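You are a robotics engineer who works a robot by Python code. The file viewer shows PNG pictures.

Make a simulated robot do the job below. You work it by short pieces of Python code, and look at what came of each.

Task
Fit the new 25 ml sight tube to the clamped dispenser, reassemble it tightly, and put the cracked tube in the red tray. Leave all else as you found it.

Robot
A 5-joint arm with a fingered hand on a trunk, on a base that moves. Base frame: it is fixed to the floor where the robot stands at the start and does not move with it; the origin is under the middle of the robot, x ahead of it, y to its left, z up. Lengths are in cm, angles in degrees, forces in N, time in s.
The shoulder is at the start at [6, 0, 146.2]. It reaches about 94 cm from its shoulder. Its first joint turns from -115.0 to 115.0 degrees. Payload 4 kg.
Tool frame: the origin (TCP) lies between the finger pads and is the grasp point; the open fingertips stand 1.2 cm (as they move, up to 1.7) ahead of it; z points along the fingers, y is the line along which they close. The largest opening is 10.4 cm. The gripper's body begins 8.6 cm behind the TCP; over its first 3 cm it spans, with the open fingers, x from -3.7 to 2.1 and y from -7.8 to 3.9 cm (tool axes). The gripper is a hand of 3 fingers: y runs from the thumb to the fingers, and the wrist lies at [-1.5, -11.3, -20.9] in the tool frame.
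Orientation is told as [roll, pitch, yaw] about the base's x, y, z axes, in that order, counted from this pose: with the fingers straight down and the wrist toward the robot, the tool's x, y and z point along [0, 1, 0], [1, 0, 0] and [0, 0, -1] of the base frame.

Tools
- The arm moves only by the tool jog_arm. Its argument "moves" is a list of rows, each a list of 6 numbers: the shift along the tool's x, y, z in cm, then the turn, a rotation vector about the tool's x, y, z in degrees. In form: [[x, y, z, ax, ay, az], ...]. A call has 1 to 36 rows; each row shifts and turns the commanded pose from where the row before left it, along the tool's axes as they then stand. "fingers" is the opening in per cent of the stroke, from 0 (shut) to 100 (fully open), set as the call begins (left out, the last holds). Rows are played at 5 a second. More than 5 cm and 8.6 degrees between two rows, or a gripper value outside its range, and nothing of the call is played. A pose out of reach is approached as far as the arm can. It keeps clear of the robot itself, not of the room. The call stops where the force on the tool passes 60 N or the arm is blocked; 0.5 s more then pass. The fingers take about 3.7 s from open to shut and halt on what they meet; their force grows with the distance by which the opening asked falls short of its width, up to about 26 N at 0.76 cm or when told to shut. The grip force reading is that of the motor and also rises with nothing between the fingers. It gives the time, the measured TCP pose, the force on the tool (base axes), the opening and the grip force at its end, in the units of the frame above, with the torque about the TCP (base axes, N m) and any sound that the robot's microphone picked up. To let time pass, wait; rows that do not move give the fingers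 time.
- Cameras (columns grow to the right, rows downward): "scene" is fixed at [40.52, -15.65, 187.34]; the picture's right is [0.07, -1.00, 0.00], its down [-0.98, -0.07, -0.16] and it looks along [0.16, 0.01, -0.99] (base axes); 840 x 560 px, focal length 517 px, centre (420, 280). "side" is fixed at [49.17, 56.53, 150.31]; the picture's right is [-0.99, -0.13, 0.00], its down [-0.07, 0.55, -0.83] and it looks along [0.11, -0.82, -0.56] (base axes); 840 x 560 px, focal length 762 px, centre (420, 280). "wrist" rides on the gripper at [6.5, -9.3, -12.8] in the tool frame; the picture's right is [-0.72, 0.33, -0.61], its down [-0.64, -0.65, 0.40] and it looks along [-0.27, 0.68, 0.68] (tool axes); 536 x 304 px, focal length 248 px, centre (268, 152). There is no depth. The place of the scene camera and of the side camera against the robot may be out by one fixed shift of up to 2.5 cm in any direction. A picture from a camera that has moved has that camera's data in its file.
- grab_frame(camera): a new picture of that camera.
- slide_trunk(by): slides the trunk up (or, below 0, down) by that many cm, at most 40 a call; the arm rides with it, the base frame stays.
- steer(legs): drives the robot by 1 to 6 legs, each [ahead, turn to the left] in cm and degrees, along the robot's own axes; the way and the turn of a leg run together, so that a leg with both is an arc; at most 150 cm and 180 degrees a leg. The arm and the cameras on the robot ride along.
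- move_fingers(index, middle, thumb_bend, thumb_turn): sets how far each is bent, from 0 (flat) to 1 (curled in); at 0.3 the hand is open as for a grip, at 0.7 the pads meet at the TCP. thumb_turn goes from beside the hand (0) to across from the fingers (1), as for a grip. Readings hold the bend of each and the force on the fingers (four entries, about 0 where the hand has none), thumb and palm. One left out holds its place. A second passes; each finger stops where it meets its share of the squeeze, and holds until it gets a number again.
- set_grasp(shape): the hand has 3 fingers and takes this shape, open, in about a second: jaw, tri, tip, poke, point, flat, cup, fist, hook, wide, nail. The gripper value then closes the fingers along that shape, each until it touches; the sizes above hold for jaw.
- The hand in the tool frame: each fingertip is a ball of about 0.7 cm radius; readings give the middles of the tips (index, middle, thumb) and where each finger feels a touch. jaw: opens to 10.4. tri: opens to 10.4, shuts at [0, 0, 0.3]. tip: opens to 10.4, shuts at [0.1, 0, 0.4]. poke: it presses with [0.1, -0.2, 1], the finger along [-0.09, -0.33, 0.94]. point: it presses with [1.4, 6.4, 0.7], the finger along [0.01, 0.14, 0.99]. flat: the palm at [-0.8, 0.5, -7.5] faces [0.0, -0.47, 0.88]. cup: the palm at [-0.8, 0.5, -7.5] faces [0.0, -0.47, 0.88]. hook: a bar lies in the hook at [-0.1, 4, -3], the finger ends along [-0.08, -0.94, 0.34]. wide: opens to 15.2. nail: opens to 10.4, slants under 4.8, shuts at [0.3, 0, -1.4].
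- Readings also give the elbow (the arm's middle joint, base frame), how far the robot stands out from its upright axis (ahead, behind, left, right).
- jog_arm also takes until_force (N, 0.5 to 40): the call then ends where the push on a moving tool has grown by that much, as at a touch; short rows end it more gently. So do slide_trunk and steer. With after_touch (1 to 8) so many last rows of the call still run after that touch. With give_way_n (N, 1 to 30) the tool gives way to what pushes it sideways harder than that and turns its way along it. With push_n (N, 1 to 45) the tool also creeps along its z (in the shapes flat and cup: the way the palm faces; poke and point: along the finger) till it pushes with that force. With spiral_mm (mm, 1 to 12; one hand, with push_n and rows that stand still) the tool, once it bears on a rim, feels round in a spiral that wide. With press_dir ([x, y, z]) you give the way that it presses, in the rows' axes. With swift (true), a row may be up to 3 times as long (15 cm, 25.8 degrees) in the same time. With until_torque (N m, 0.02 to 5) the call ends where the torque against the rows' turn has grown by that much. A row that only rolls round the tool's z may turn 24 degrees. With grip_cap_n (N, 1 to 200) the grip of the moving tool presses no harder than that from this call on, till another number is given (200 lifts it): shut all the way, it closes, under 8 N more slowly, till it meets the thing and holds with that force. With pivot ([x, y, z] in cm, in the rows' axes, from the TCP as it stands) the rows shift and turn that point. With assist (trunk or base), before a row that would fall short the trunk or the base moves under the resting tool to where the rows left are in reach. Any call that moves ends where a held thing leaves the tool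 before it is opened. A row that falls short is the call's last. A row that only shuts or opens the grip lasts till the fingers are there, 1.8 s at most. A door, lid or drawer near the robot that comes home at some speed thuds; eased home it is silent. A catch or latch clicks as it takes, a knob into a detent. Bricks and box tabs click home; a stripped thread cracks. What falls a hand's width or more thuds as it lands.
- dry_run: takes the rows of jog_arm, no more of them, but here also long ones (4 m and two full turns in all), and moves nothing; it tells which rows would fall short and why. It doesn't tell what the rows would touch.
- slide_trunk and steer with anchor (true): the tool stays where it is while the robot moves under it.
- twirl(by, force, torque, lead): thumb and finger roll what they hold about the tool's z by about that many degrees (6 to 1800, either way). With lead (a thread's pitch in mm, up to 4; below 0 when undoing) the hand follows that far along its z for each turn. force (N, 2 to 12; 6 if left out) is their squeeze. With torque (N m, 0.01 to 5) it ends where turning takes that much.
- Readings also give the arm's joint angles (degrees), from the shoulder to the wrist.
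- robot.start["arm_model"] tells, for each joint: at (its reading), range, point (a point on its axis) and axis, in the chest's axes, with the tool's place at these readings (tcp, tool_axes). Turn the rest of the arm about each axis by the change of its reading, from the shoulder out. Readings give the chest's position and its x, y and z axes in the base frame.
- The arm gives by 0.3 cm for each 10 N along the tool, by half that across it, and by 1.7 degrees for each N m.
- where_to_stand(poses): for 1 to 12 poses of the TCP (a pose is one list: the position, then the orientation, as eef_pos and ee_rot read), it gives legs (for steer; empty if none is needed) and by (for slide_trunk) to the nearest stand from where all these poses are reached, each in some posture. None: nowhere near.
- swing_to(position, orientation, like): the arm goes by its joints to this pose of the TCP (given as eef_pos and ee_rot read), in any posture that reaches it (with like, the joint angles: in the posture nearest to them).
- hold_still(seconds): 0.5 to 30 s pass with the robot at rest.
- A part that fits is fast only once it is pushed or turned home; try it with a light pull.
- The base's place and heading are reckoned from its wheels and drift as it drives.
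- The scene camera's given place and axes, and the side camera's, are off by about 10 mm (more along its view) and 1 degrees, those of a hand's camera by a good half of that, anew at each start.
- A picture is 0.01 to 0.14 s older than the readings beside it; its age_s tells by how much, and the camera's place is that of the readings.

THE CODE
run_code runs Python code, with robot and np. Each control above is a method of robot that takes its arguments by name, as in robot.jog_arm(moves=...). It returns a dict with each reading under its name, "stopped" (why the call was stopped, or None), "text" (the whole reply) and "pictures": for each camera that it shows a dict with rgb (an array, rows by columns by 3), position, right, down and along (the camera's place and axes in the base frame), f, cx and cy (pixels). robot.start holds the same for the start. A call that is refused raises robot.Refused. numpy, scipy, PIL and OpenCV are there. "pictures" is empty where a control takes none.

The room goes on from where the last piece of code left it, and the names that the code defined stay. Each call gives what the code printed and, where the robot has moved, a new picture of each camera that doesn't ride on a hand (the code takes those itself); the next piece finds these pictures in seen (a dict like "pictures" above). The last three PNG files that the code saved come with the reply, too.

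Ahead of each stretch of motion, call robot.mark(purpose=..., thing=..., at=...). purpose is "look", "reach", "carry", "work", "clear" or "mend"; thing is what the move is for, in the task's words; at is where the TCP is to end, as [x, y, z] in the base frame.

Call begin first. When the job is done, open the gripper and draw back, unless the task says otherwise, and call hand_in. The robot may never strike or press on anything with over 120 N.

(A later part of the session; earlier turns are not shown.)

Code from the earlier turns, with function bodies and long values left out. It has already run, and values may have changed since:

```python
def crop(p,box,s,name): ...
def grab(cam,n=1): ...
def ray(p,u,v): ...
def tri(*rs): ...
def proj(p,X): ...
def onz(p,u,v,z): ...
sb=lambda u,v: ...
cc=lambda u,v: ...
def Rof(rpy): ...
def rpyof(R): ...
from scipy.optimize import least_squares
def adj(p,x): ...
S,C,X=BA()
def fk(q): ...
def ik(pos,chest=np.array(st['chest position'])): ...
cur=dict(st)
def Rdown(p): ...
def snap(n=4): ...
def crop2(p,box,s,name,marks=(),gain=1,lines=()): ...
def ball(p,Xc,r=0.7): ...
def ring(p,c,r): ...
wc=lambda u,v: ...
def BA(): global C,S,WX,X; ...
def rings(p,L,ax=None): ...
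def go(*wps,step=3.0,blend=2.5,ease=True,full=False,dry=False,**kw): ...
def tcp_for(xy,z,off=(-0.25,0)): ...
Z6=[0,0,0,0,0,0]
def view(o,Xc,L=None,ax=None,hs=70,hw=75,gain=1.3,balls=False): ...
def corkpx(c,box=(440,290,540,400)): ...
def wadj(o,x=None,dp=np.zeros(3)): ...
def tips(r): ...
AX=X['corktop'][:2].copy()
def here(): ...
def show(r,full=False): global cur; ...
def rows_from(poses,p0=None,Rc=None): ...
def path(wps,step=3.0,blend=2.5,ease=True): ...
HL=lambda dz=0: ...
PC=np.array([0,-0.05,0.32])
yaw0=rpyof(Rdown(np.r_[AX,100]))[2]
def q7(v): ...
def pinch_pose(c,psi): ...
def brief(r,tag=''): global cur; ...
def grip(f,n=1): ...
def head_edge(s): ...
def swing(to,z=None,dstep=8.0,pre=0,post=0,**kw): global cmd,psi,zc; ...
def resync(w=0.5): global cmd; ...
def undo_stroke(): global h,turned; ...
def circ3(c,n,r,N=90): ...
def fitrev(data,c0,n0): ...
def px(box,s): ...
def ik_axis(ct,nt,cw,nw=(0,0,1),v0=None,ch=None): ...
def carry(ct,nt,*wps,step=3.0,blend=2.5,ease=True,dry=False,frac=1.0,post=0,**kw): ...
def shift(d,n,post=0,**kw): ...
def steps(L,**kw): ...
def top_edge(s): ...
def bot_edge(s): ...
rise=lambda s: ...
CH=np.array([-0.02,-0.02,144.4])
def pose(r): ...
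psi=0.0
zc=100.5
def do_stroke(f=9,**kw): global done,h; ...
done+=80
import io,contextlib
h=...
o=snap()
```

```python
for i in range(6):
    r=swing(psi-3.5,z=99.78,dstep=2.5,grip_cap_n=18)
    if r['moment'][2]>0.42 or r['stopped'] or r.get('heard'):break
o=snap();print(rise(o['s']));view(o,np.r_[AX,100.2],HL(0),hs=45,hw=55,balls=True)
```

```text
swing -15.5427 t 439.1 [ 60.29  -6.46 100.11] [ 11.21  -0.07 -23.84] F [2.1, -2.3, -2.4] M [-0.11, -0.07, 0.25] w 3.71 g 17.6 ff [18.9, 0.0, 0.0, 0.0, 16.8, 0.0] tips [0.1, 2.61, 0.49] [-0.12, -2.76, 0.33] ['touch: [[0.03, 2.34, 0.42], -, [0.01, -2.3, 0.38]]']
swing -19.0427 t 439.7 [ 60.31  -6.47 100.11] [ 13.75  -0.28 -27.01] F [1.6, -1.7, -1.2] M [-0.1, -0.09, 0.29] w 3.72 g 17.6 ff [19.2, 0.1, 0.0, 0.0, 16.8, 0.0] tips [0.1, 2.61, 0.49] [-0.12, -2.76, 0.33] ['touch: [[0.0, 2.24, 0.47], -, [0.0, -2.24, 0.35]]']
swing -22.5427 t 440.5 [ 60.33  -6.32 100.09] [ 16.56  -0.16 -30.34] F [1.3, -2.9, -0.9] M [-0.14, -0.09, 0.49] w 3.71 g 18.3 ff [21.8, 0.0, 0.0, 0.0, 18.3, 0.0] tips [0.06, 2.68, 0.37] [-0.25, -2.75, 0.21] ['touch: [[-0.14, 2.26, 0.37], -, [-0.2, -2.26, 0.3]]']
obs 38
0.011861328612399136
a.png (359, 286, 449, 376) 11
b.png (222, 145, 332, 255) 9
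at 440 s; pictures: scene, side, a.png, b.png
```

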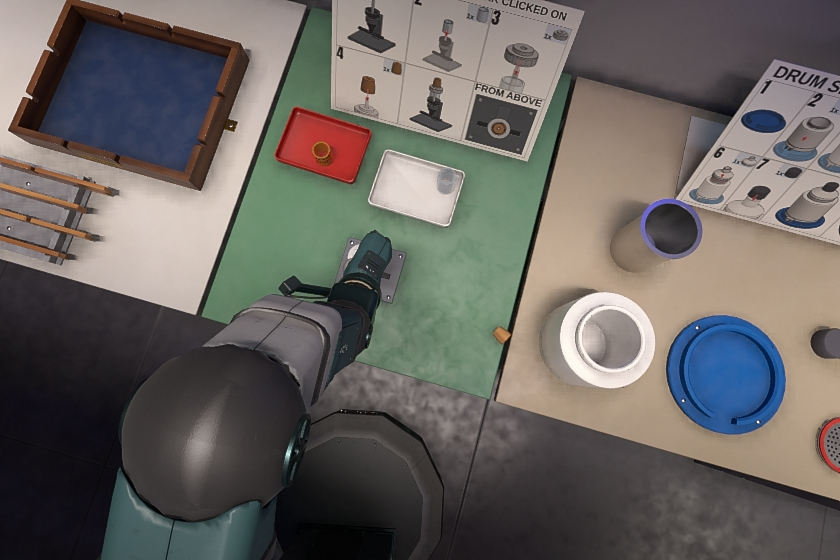

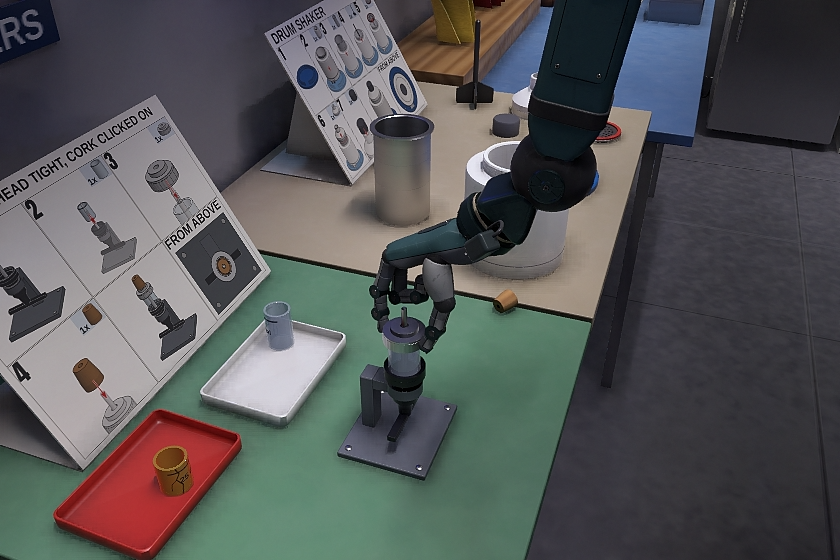

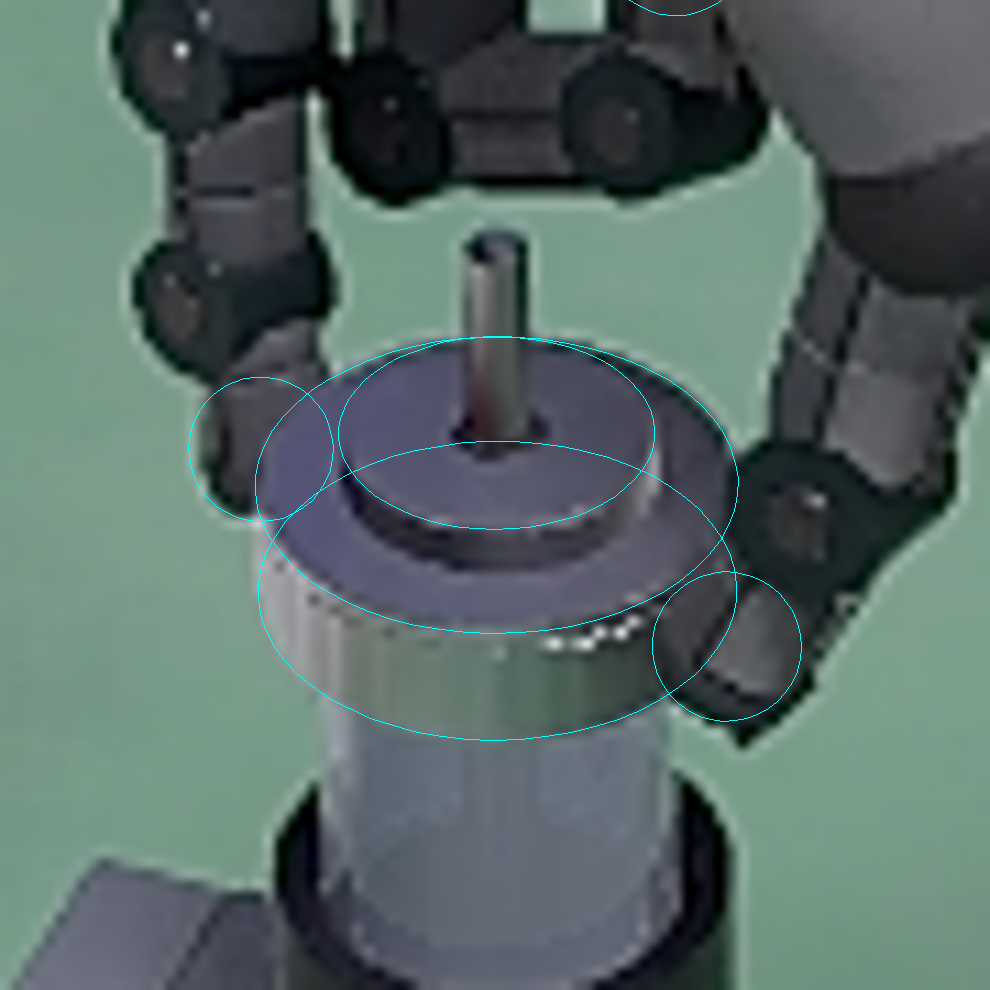

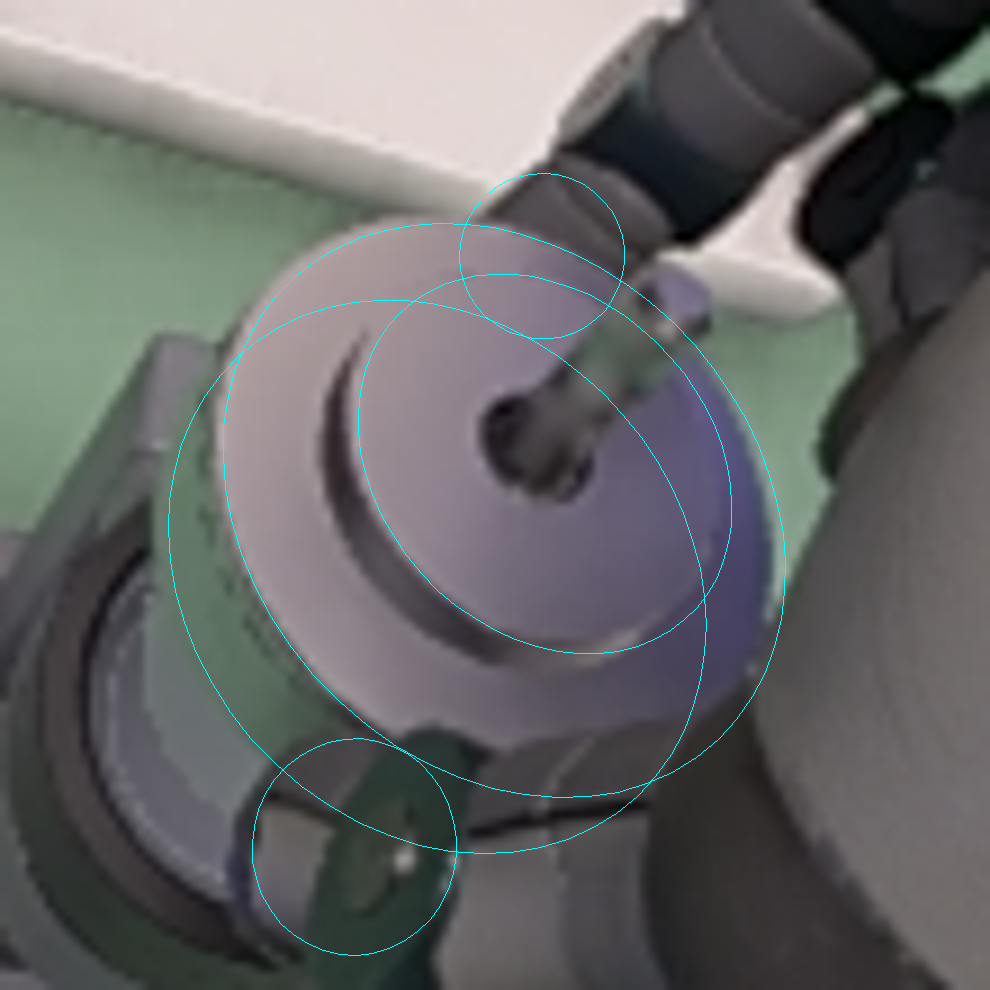

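```python
s1=grab('side',6);c1=grab('scene',6)
crop2(s1,(480,275,540,325),16,'a.png',gain=1.3);crop2(c1,(480,312,528,360),18,'b.png')
print('drum',tri(ray(S,520,159),ray(C,612,339)),onz(C,542,340,86),onz(C,560,340,98))
```

```text
drum (array([ 49.14, -48.13, 101.46]), [np.float64(0.021920760359641214), np.float64(0.021920760359636884)]) [ 49.29 -40.55  86.  ] [ 48.68 -40.67  98.  ]
at 440 s; pictures: a.png, b.png
```

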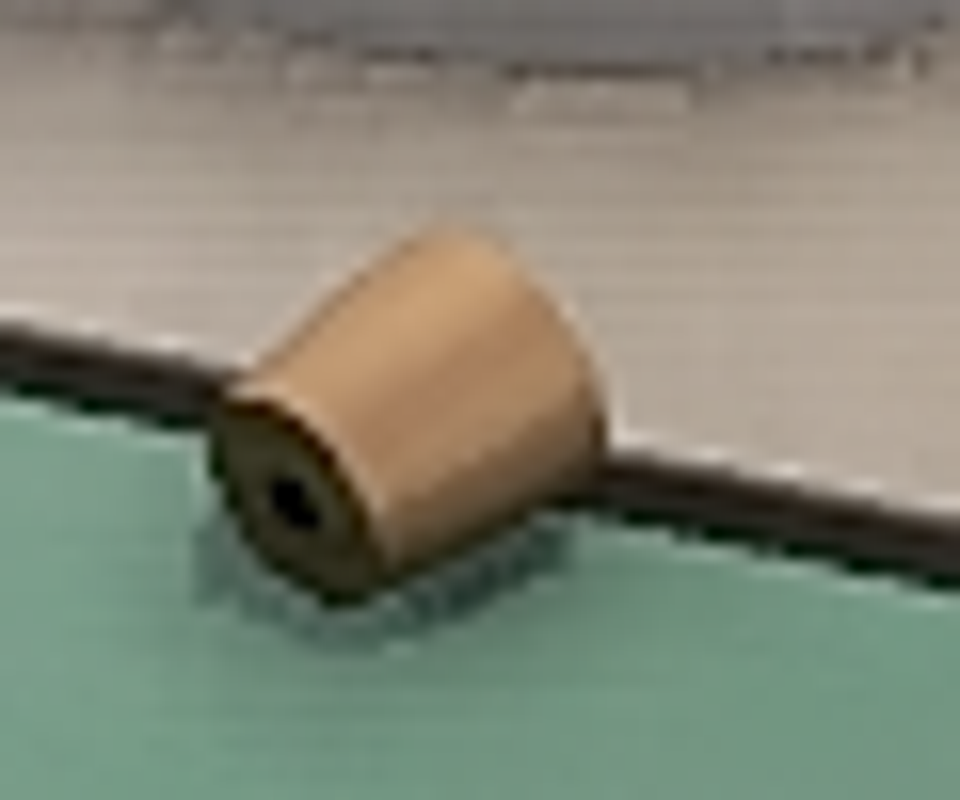

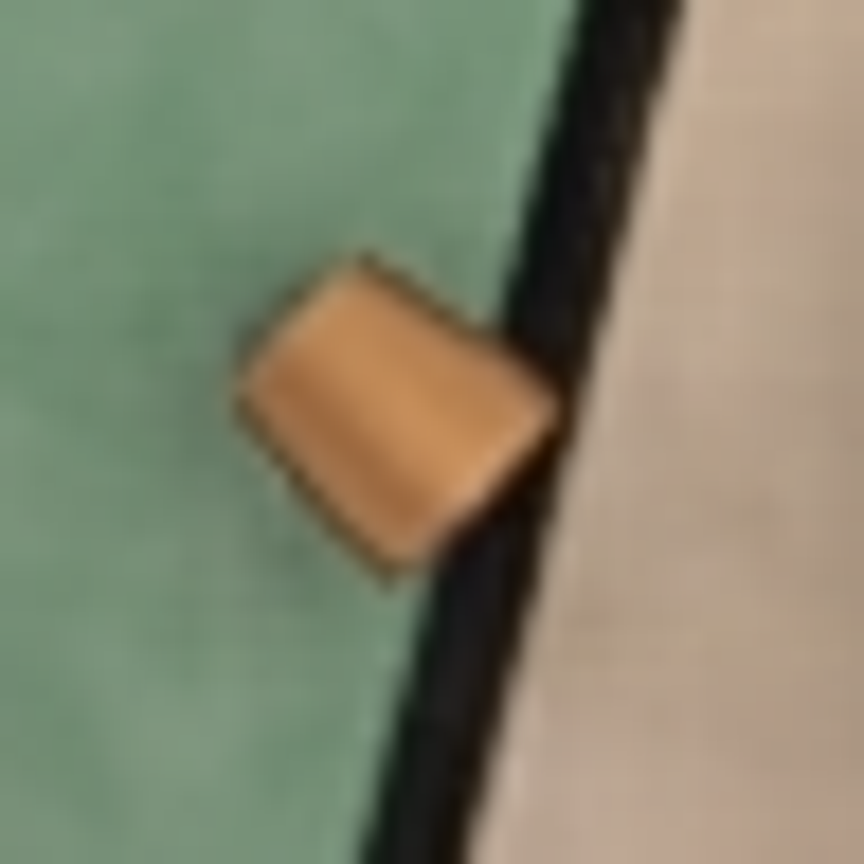

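```python
ct,e=tri(ray(S,480+293/16,275+503/16),ray(C,480+295/18,312+324/18));print(ct,e)
cbm=onz(C,480+481/18,312+495/18,ct[2]+0.25);print(cbm,np.linalg.norm(ct-cbm))
cn=(ct-cbm)/np.linalg.norm(ct-cbm);cm=ct-cn*1.4;print(cn,cm,np.degrees(np.arctan2(cn[1],cn[0]))-90,rpyof(Rdown(cm)))
def corklines(p,ct,cn): return [proj(p,circ3(ct,cn,1.12)),proj(p,circ3(ct,cn,0.3)),proj(p,circ3(ct-2.62*cn,cn,1.38))]
crop2(s1,(480,275,540,325),16,'a.png',gain=1.3,lines=corklines(S,ct,cn));crop2(c1,(480,312,528,360),18,'b.png',lines=corklines(C,ct,cn))
pg,Rg,vg=pinch_pose(cm,np.degrees(np.arctan2(cn[1],cn[0]))-90-yaw0);print(pg,rpyof(Rg),vg,Rg.T@cn)
for nm,t in dict(wrist=(-1.5,-11.3,-20.9),knuckle=(-3.7,3.9,-8.6),palm=(-3.7,-2,-12),pip=(-2,5,-3),cam=(6.5,-9.3,-12.8)).items():
    q=pg+Rg@t;print(nm,q,np.linalg.norm(q[:2]-[49.1,-48.1]))
p2,R2,v2=ik_axis(PC,Rg.T@cn,np.r_[AX,105],v0=[8,90,120,-100,90]);print(p2,rpyof(R2),v2);print(R2.T)
print(p2+R2@(-1.5,-11.3,-20.9))
```

```text
[ 50.64 -31.72  86.28] [np.float64(0.005401346760982761), np.float64(0.0054013467609766285)]
[ 48.94 -33.71  86.53] 2.6263180882092754
[ 0.65  0.76 -0.1 ] [ 49.73 -32.78  86.41] -40.43593679467851 [  0.     0.   -38.39]
[ 49.76 -32.82  86.73] [  1.41   0.   -40.43] [ 38.56  87.41  83.76 -28.19   2.35] [0.99 0.   0.12]
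wrist [ 39.86 -27.02 107.59] 23.015217393515208
knuckle [ 50.2  -38.32  95.23] 9.837650102678037
palm [ 45.65 -34.56  98.63] 13.971347907816323
pip [ 52.23 -37.64  89.68] 10.918555272268083
cam [ 46.7  -22.08  99.69] 26.13086176712754
[ 59.99  -6.68 104.96] [ 96.88   0.   -63.39] [  10.59   96.81   92.84 -105.13   94.15]
[[-0.11 -0.05  0.99]
 [ 0.45 -0.89 -0.  ]
 [ 0.89  0.44  0.12]]
[ 36.54  -5.79 100.97]
at 440 s; pictures: a.png, b.png
```

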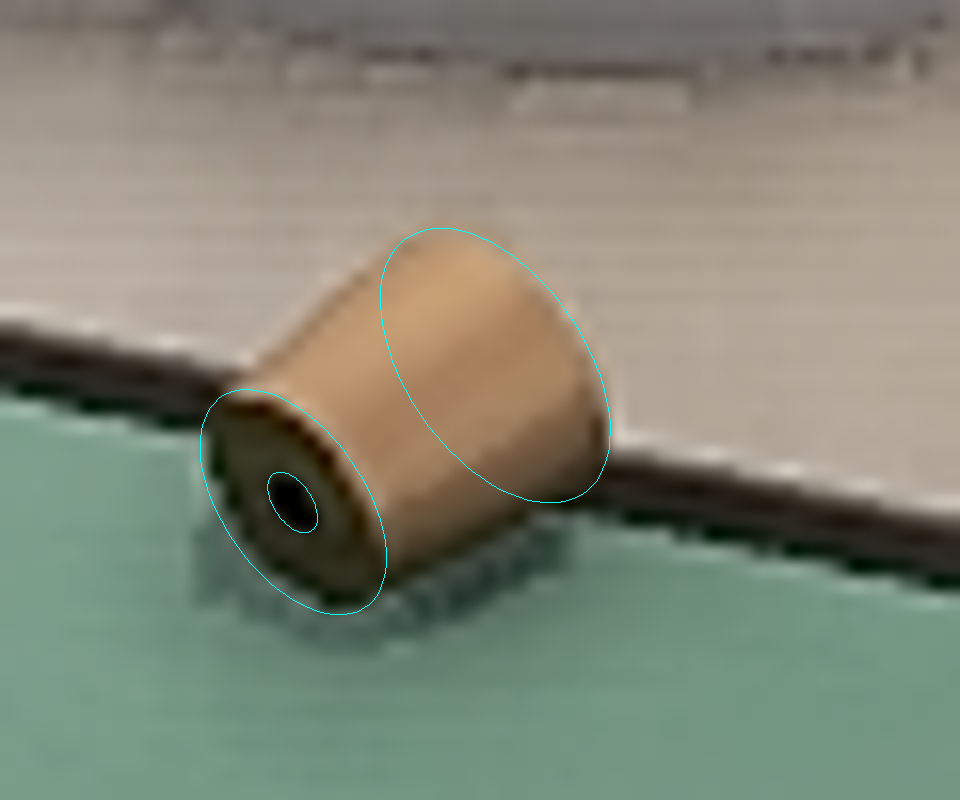

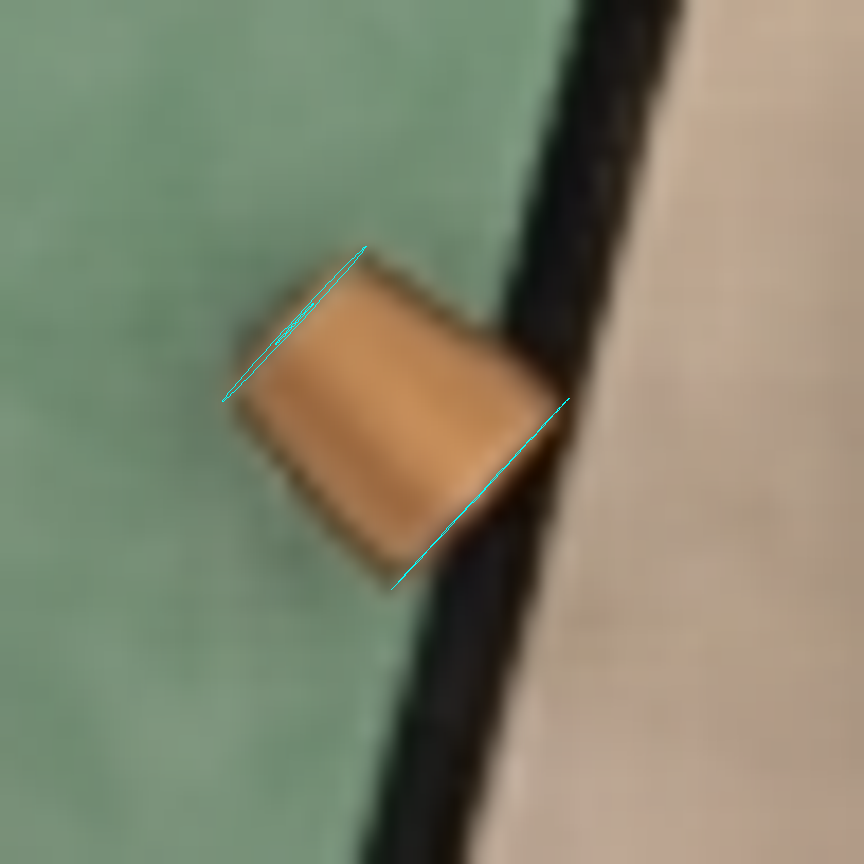

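```python
robot.mark(purpose='clear',thing='dispenser head',at=[60.3,-6.4,105])
brief(robot.jog_arm(moves=[Z6],fingers=52))
robot.mark(purpose='mend',thing='cork',at=pg.tolist())
NG=Rg.T@[0,0,1]
carry(PC,NG,np.r_[AX,107],np.r_[cm[:2]+[0.3,1.2],104],np.r_[cm[:2],89.8],blend=8,step=3.2)
o=snap();print(rise(o['s']))
def viewcork(o,ct,cn,hs=40,hw=50,balls=False,lines=True,extra=None,scene=False):
    W=wadj(o);T=tips(o['r'])
    for p,img,h_,nm in((S,o['s'],hs,'a.png'),(W,o['w'],hw,'b.png'))+(((C,o['c'],22,'c.png'),) if scene else ()):
        u,v=proj(p,ct-1.3*cn).astype(int);box=(int(u-h_),int(v-h_),int(u+h_),int(v+h_));s=int(round(500/h_));print(nm,box,s)
        crop2(img,box,s,nm,gain=1.3,lines=(corklines(p,ct,cn) if lines else [])+([ball(p,t) for t in T] if balls else [])+(rings(p,extra) if extra else []))
viewcork(o,ct,cn,balls=True)
```

```text
t 441.7 [ 60.19  -6.64 100.09] [ 16.75   0.23 -31.03] F [-0.8, 0.4, -0.6] M [0.02, -0.02, -0.02] w 5.57 g 0.1 ff [0.1, 0.1, 0.0, 0.0, 0.0, 0.0] tips [0.02, 3.5, 0.49] [-0.06, -3.48, 0.29] ['mean force: [1.07, 0.43, -0.38]']
 t 446.6 [ 49.73 -32.92  89.99] [  1.45  -0.07 -40.61] F [0.3, 0.4, -0.2] M [0.01, -0.01, 0.03] w 5.49 g 0.1 ff [0.0, 0.1, 0.1, 0.1, 0.0, 0.0] tips [0.01, 3.44, 0.43] [-0.06, -3.48, 0.29] []
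obs 39
0.0012464996296248643
a.png (464, 262, 544, 342) 12
b.png (194, 162, 294, 262) 10
at 447 s; pictures: scene, side, a.png, b.png
```

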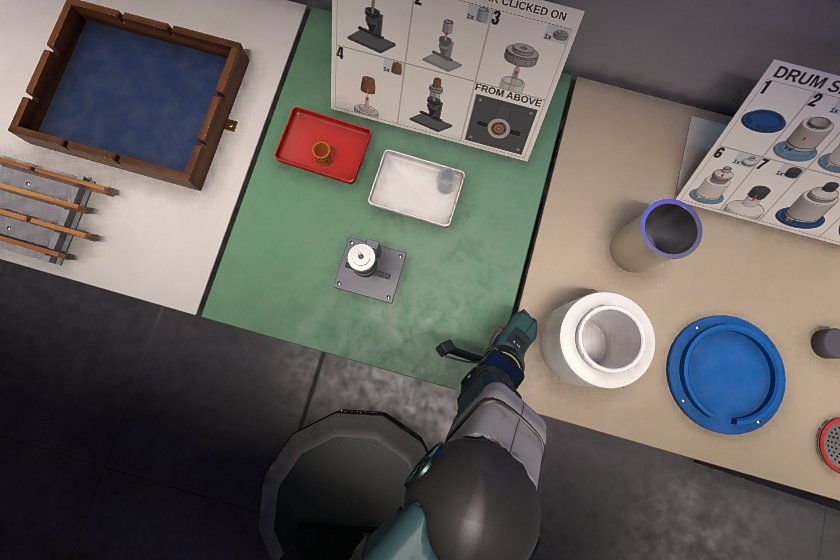

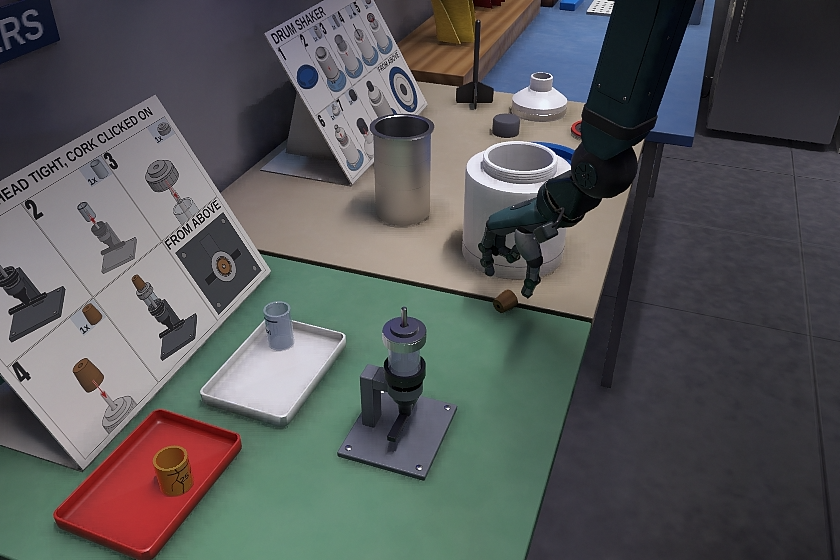

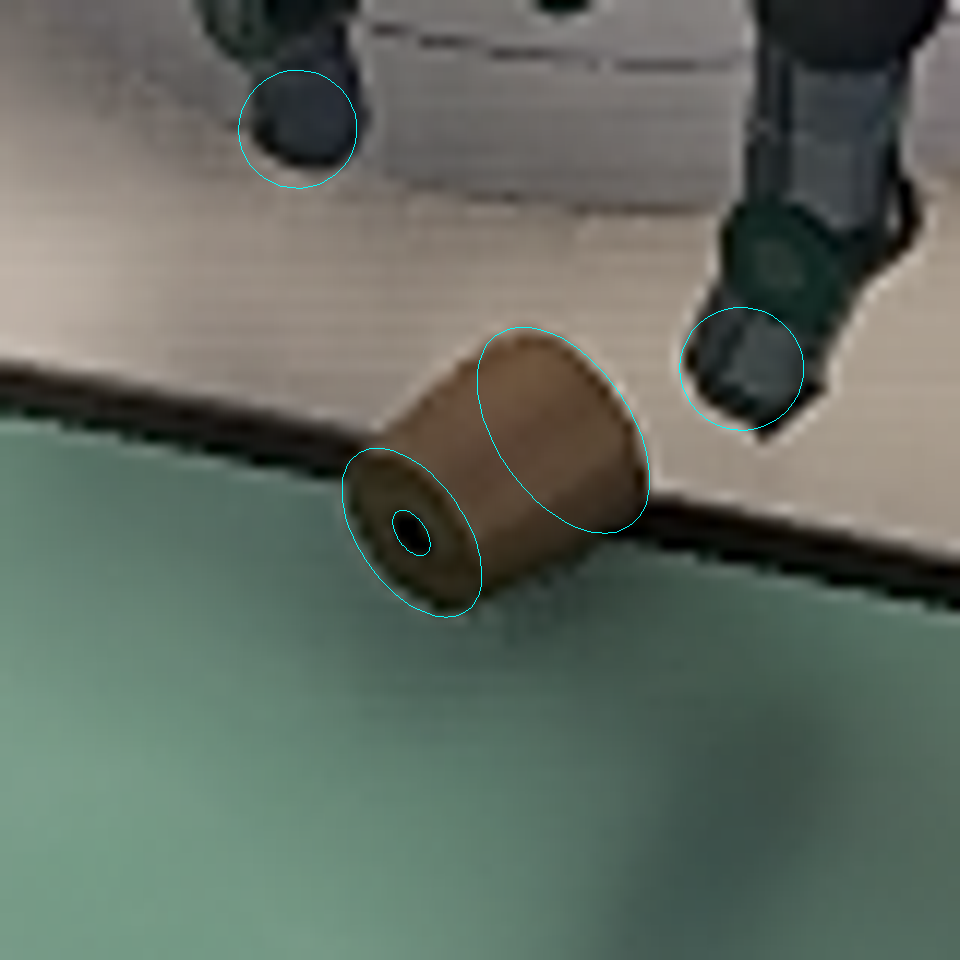

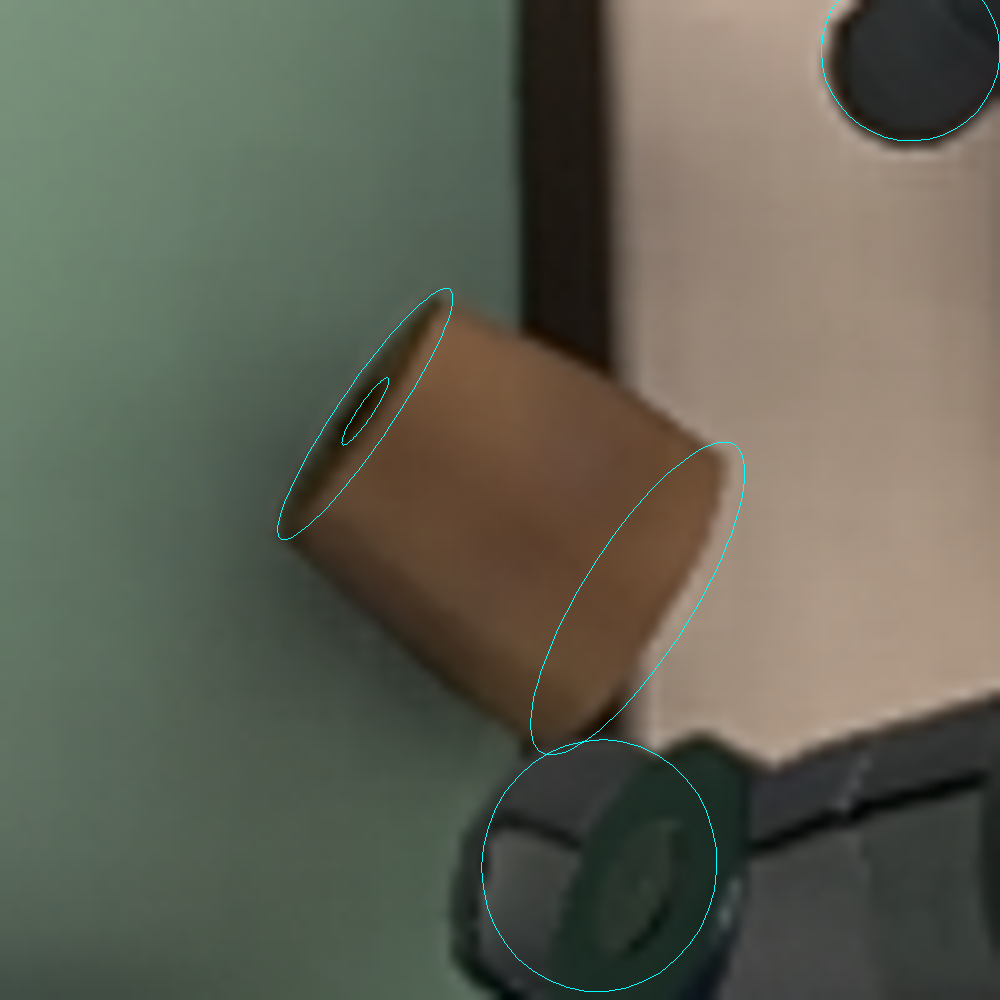

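```python
cm=ct-1.28*cn;cm[2]=86.36
carry(np.array([0,-0.08,0.35]),NG,cm,step=0.9,fingers=34,until_force=3)
r=grip(4.5,3)
o=snap();viewcork(o,ct,cn,balls=True)
```

```text
t 448.4 [ 49.94 -32.72  86.72] [  1.57  -0.07 -40.47] F [0.6, 0.3, -0.4] M [0.0, 0.02, 0.01] w 3.59 g 0.1 ff [0.0, 0.1, 0.1, 0.0, 0.0, 0.0] tips [0.14, 2.39, 0.48] [-0.01, -2.66, 0.32] []
grip t 450.1 [ 49.89 -32.67  86.7 ] [  1.56   0.03 -40.47] F [0.3, -0.7, 1.3] M [-0.02, 0.01, -0.01] w 1.97 g 4.8 ff [4.0, 0.0, 0.0, 0.0, 4.0, 0.0] tips [0.06, 1.69, 0.41] [0.04, -1.78, 0.29] ['mean force: [-0.12, -0.04, 0.2]', 'touch: [[-0.14, 1.2, 0.43], -, [-0.08, -1.24, 0.28]]']
obs 40
a.png (464, 262, 544, 342) 12
b.png (222, 152, 322, 252) 10
at 450 s; pictures: scene, side, a.png, b.png
```

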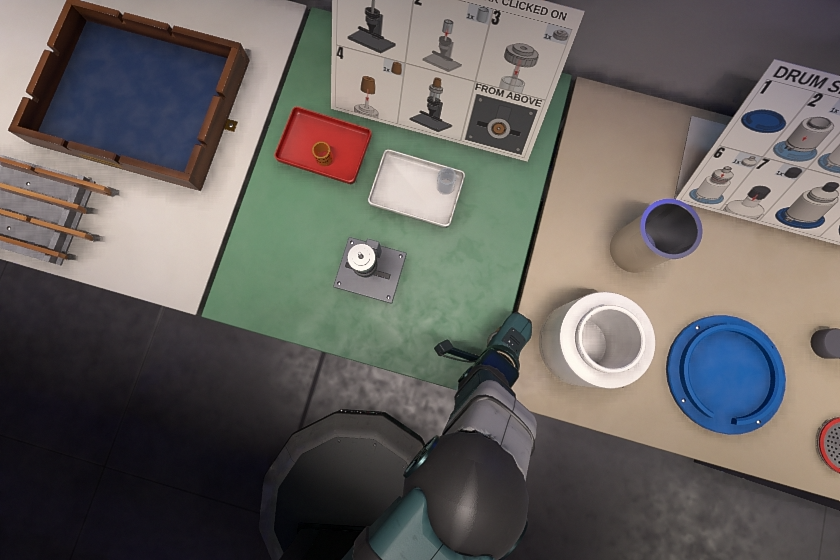

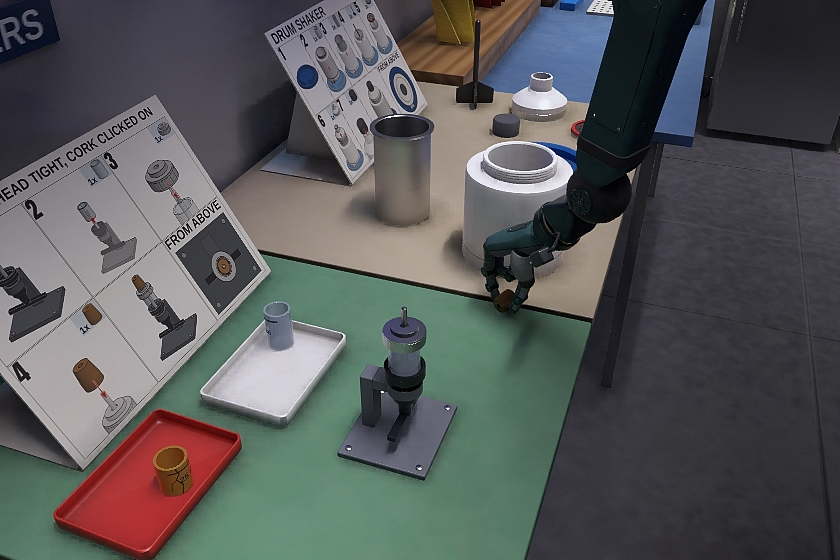

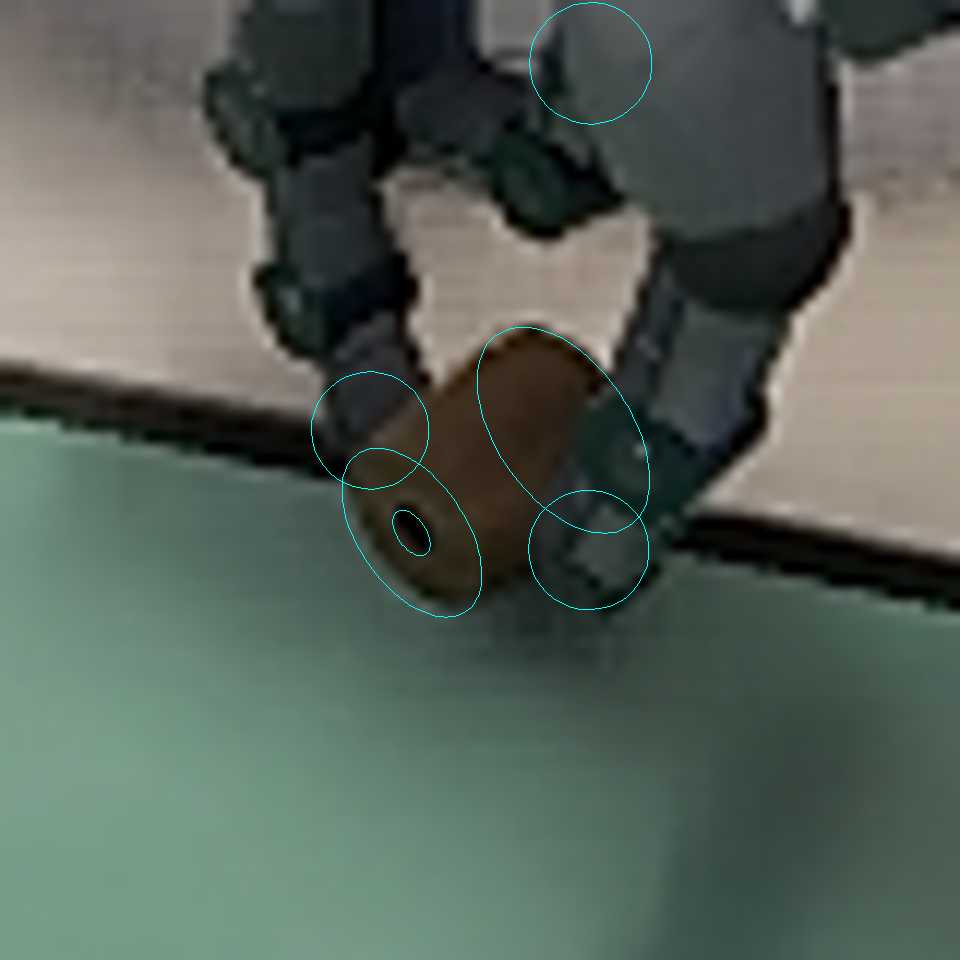

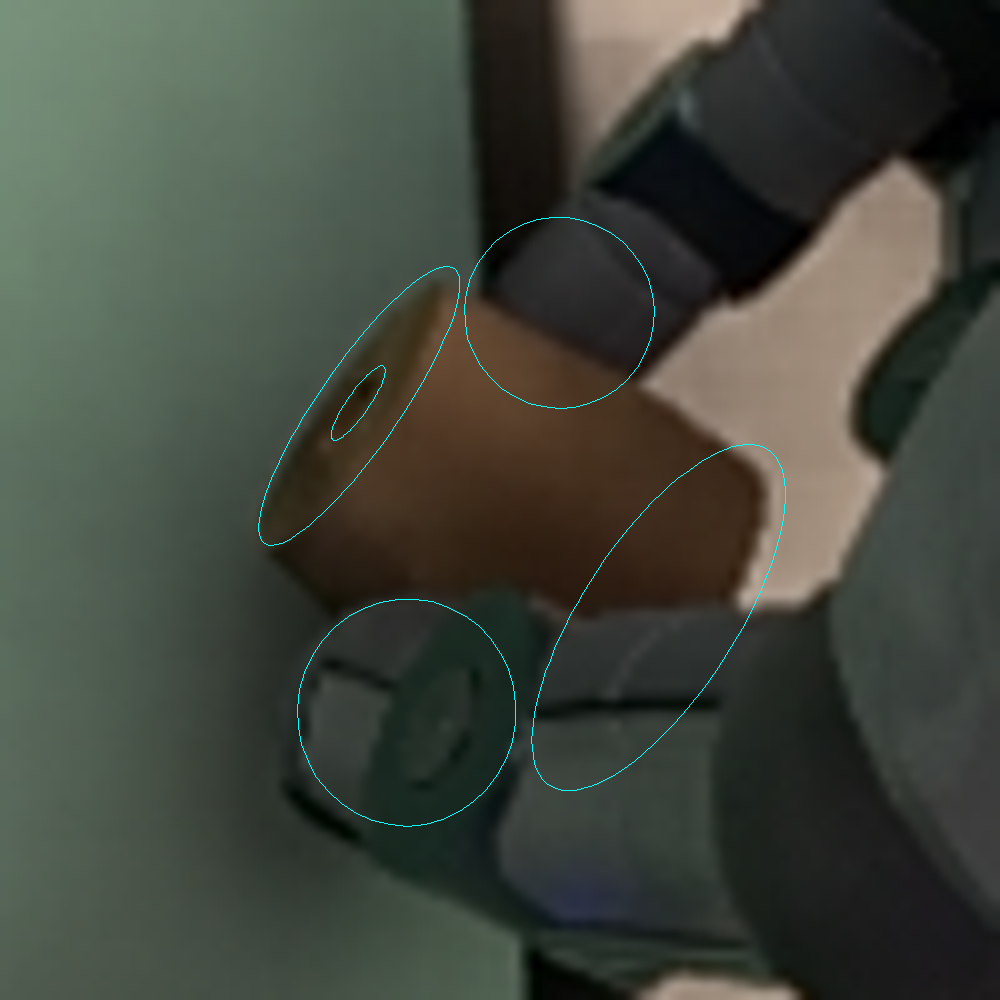

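```python
p,R=pose(cur);CT=R.T@(ct-p);CN=R.T@cn;print(CT,CN)
CB=CT-2.56*CN
v0=np.array(cur['joint angles'])[[0,1,3,5,6]]
p2,R2,v2=ik_axis(CB,CN,np.r_[AX,104.6],v0=[8,90,120,-100,90])
ch=np.r_[CH[:2],cur['chest position'][2]]
def ik_pr(ct_,cw,pitch,roll,v):
    f=lambda a:(lambda pr:pr[0]+ch+pr[1]@ct_-cw)(fk(q7([a[0],a[1],a[2],pitch-a[1]-a[2],roll])))
    a=least_squares(f,v[:3]).x;v=np.array([a[0],a[1],a[2],pitch-a[1]-a[2],roll]);p,R=fk(q7(v));U,_,Vt=np.linalg.svd(R);return p+ch,U@Vt,v
a0=p+R@PC;a3=p2+R2@PC
bez=lambda t:(1-t)**3*a0+3*t*(1-t)**2*(a0+[1,3,17])+3*t*t*(1-t)*(a3+[-2,-7,4])+t**3*a3
N=28;tt=np.linspace(0,1,N+1)[1:];tt=0.35*tt+0.65*(3*tt**2-2*tt**3)
PP=[];v=v0
HP=np.array([(-1.5,-11.3,-20.9),(-3.7,3.9,-8.6),(-3.7,-2,-12),(-2,5,-3),(6.5,-9.3,-12.8),(-1.5,-7,-15.3)])
for t in tt:
    s=np.clip((t-0.14)/0.8,0,1);s=0.5*s+0.5*(3*s*s-2*s**3)
    pp,RR,v=ik_pr(PC,bez(t),v0[1:4].sum()+(v2[1:4].sum()-v0[1:4].sum())*s,v0[4]+(v2[4]-v0[4])*s,v);PP.append((pp,RR))
    Q=pp+HP@RR.T
    print(pp,v,'minz',Q[:,2].min().round(1),'drum',np.linalg.norm(Q[:,:2]-[49.1,-48.1],axis=1).min().round(1),'disp',np.linalg.norm(Q[:,:2]-AX,axis=1).min().round(1))
rowsC=rows_from(PP);print(np.linalg.norm(np.array(rowsC)[:,3:],axis=1));print(robot.dry_run(moves=rowsC+rows_from([ik_axis(CB,CN,np.r_[AX,100.5],v0=v2)[:2]],*PP[-1]))['text'])
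```

```text
[ 1.2  -0.05  0.46] [ 0.99 -0.    0.12]
[ 49.94 -32.53  87.45] [ 38.23  86.18  85.   -28.18   2.6 ] minz 90.4 drum 10.1 disp 20.4
[ 50.01 -32.31  88.42] [ 38.    84.52  86.82 -28.33   2.6 ] minz 91.4 drum 10.4 disp 20.2
[ 50.13 -32.02  89.57] [ 37.68  82.56  88.91 -28.47   2.6 ] minz 92.5 drum 10.7 disp 20.0
[ 50.28 -31.62  90.85] [ 37.25  80.37  91.19 -28.56   2.6 ] minz 93.8 drum 11.1 disp 19.6
[ 50.49 -31.11  92.25] [ 36.69  78.02  93.57 -28.59   2.6 ] minz 95.2 drum 11.6 disp 19.2
[ 50.74 -30.47  93.72] [ 36.04  75.64  96.21 -29.3    3.3 ] minz 96.7 drum 12.3 disp 18.7
[ 51.05 -29.71  95.22] [ 35.36  73.49  99.41 -32.02   5.91] minz 98.3 drum 13.0 disp 18.1
[ 51.41 -28.82  96.73] [ 34.56  71.54 102.68 -35.49   9.26] minz 99.8 drum 13.7 disp 17.5
[ 51.82 -27.79  98.21] [ 33.65  69.92 105.93 -39.73  13.37] minz 101.4 drum 14.6 disp 16.9
[ 52.28 -26.65  99.64] [ 32.62  68.74 109.   -44.71  18.19] minz 102.8 drum 15.7 disp 16.3
[ 52.79 -25.39 100.98] [ 31.47  68.13 111.76 -50.35  23.65] minz 104.1 drum 16.8 disp 15.8
[ 53.33 -24.04 102.21] [ 30.19  68.18 114.04 -56.51  29.65] minz 105.1 drum 18.0 disp 15.4
[ 53.91 -22.61 103.32] [ 28.81  68.93 115.7  -63.02  36.06] minz 106.0 drum 19.3 disp 15.2
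[ 54.5  -21.14 104.3 ] [ 27.32  70.36 116.62 -69.61  42.72] minz 106.6 drum 20.6 disp 15.1
[ 55.11 -19.64 105.13] [ 25.74  72.35 116.73 -76.05  49.48] minz 107.0 drum 22.0 disp 15.3
[ 55.71 -18.14 105.8 ] [ 24.11  74.77 116.06 -82.06  56.17] minz 107.1 drum 23.3 disp 15.5
[ 56.3  -16.66 106.33] [ 22.44  77.43 114.66 -87.46  62.63] minz 107.0 drum 24.7 disp 15.9
[ 56.87 -15.24 106.72] [ 20.79  80.17 112.69 -92.12  68.73] minz 106.8 drum 26.0 disp 15.5
[ 57.41 -13.88 106.97] [ 19.18  82.85 110.3  -95.99  74.33] minz 106.2 drum 27.3 disp 14.0
[ 57.9  -12.61 107.1 ] [ 17.65  85.38 107.68 -99.1   79.34] minz 105.3 drum 28.5 disp 12.6
[ 58.35 -11.44 107.12] [  16.23   87.69  105.   -101.51   83.69] minz 104.3 drum 29.7 disp 11.3
[ 58.74 -10.39 107.05] [  14.95   89.76  102.39 -103.31   87.35] minz 103.4 drum 30.9 disp 10.0
[ 59.08  -9.46 106.91] [  13.82   91.56   99.98 -104.59   90.32] minz 102.6 drum 31.9 disp 9.0
[ 59.36  -8.65 106.72] [  12.85   93.09   97.84 -105.47   92.64] minz 101.9 drum 32.8 disp 8.0
[ 59.59  -7.98 106.51] [  12.04   94.3    96.1  -105.98   94.28] minz 101.4 drum 33.5 disp 7.2
[ 59.77  -7.42 106.29] [  11.43   94.65   95.52 -105.76   94.28] minz 101.2 drum 34.0 disp 6.7
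[ 59.91  -6.99 106.09] [  10.95   94.98   95.01 -105.58   94.28] minz 100.9 drum 34.5 disp 6.2
[ 60.    -6.67 105.92] [  10.61   95.27   94.58 -105.44   94.28] minz 100.8 drum 34.8 disp 5.9
[0.17 0.23 0.32 0.43 0.56 0.63 2.69 3.52 4.37 5.18 5.92 6.55 7.06 7.41 7.6  7.61 7.44 7.11 6.63 6.01 5.3  4.53 3.74 2.97 2.15 0.61 0.48 0.35]
every row is in reach
fingertips at the last pose, as now bent (base frame): [[61.0, -7.9, 101.9], [55.0, -8.7, 100.3], [59.3, -4.9, 101.9]]
at 450 s; pictures: scene, side
```

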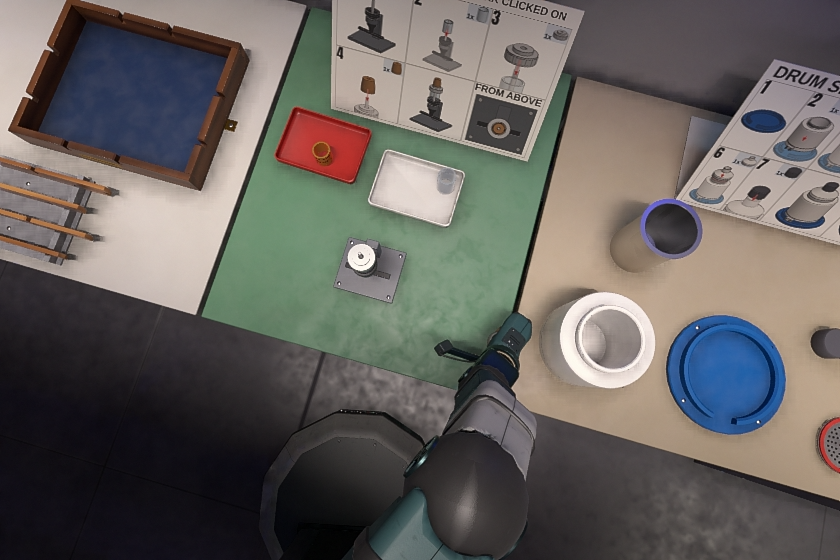

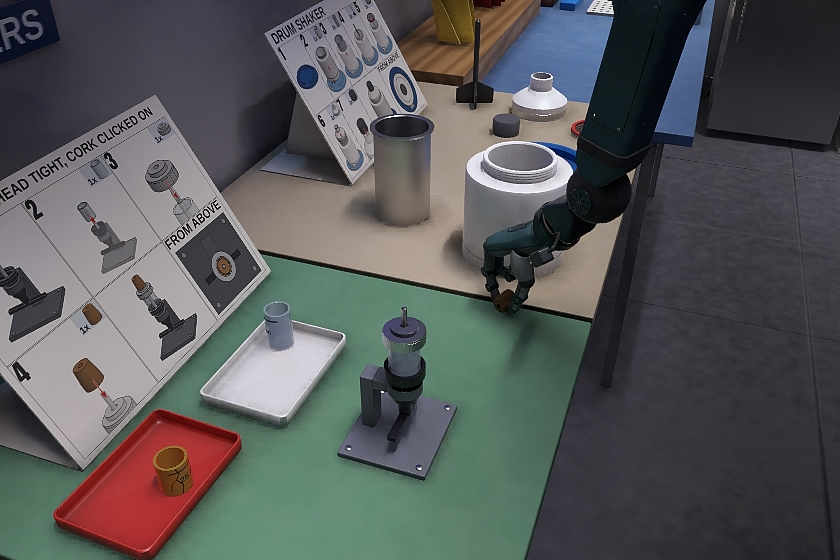

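```python
robot.mark(purpose='carry',thing='cork',at=[60.0,-6.7,102.4])
r=brief(robot.jog_arm(moves=rowsC))
o=snap(6);p,R=pose(cur);print(p+R@CB,R@CN)
viewcork(o,p+R@CT,R@CN,extra=[(103.18,.3),(101.03,1.5)],hw=62,scene=True)
```

```text
t 456.1 [ 59.83  -6.53 106.02] [ 96.97   0.11 -63.29] F [-0.5, -0.1, -0.3] M [0.01, 0.0, -0.02] w 1.83 g 4.2 ff [3.9, 0.0, 0.1, 0.1, 4.0, 0.1] tips [0.06, 1.69, 0.41] [-0.16, -1.67, 0.25] ['touch: [[-0.1, 1.19, 0.35], -, [-0.24, -1.23, 0.25]]']
obs 41
[ 60.08  -6.34 104.71] [ 0. -0.  1.]
a.png (365, 247, 445, 327) 12
b.png (210, 140, 334, 264) 8
c.png (334, 228, 378, 272) 23
at 456 s; pictures: scene, side, a.png, b.png, c.png
```

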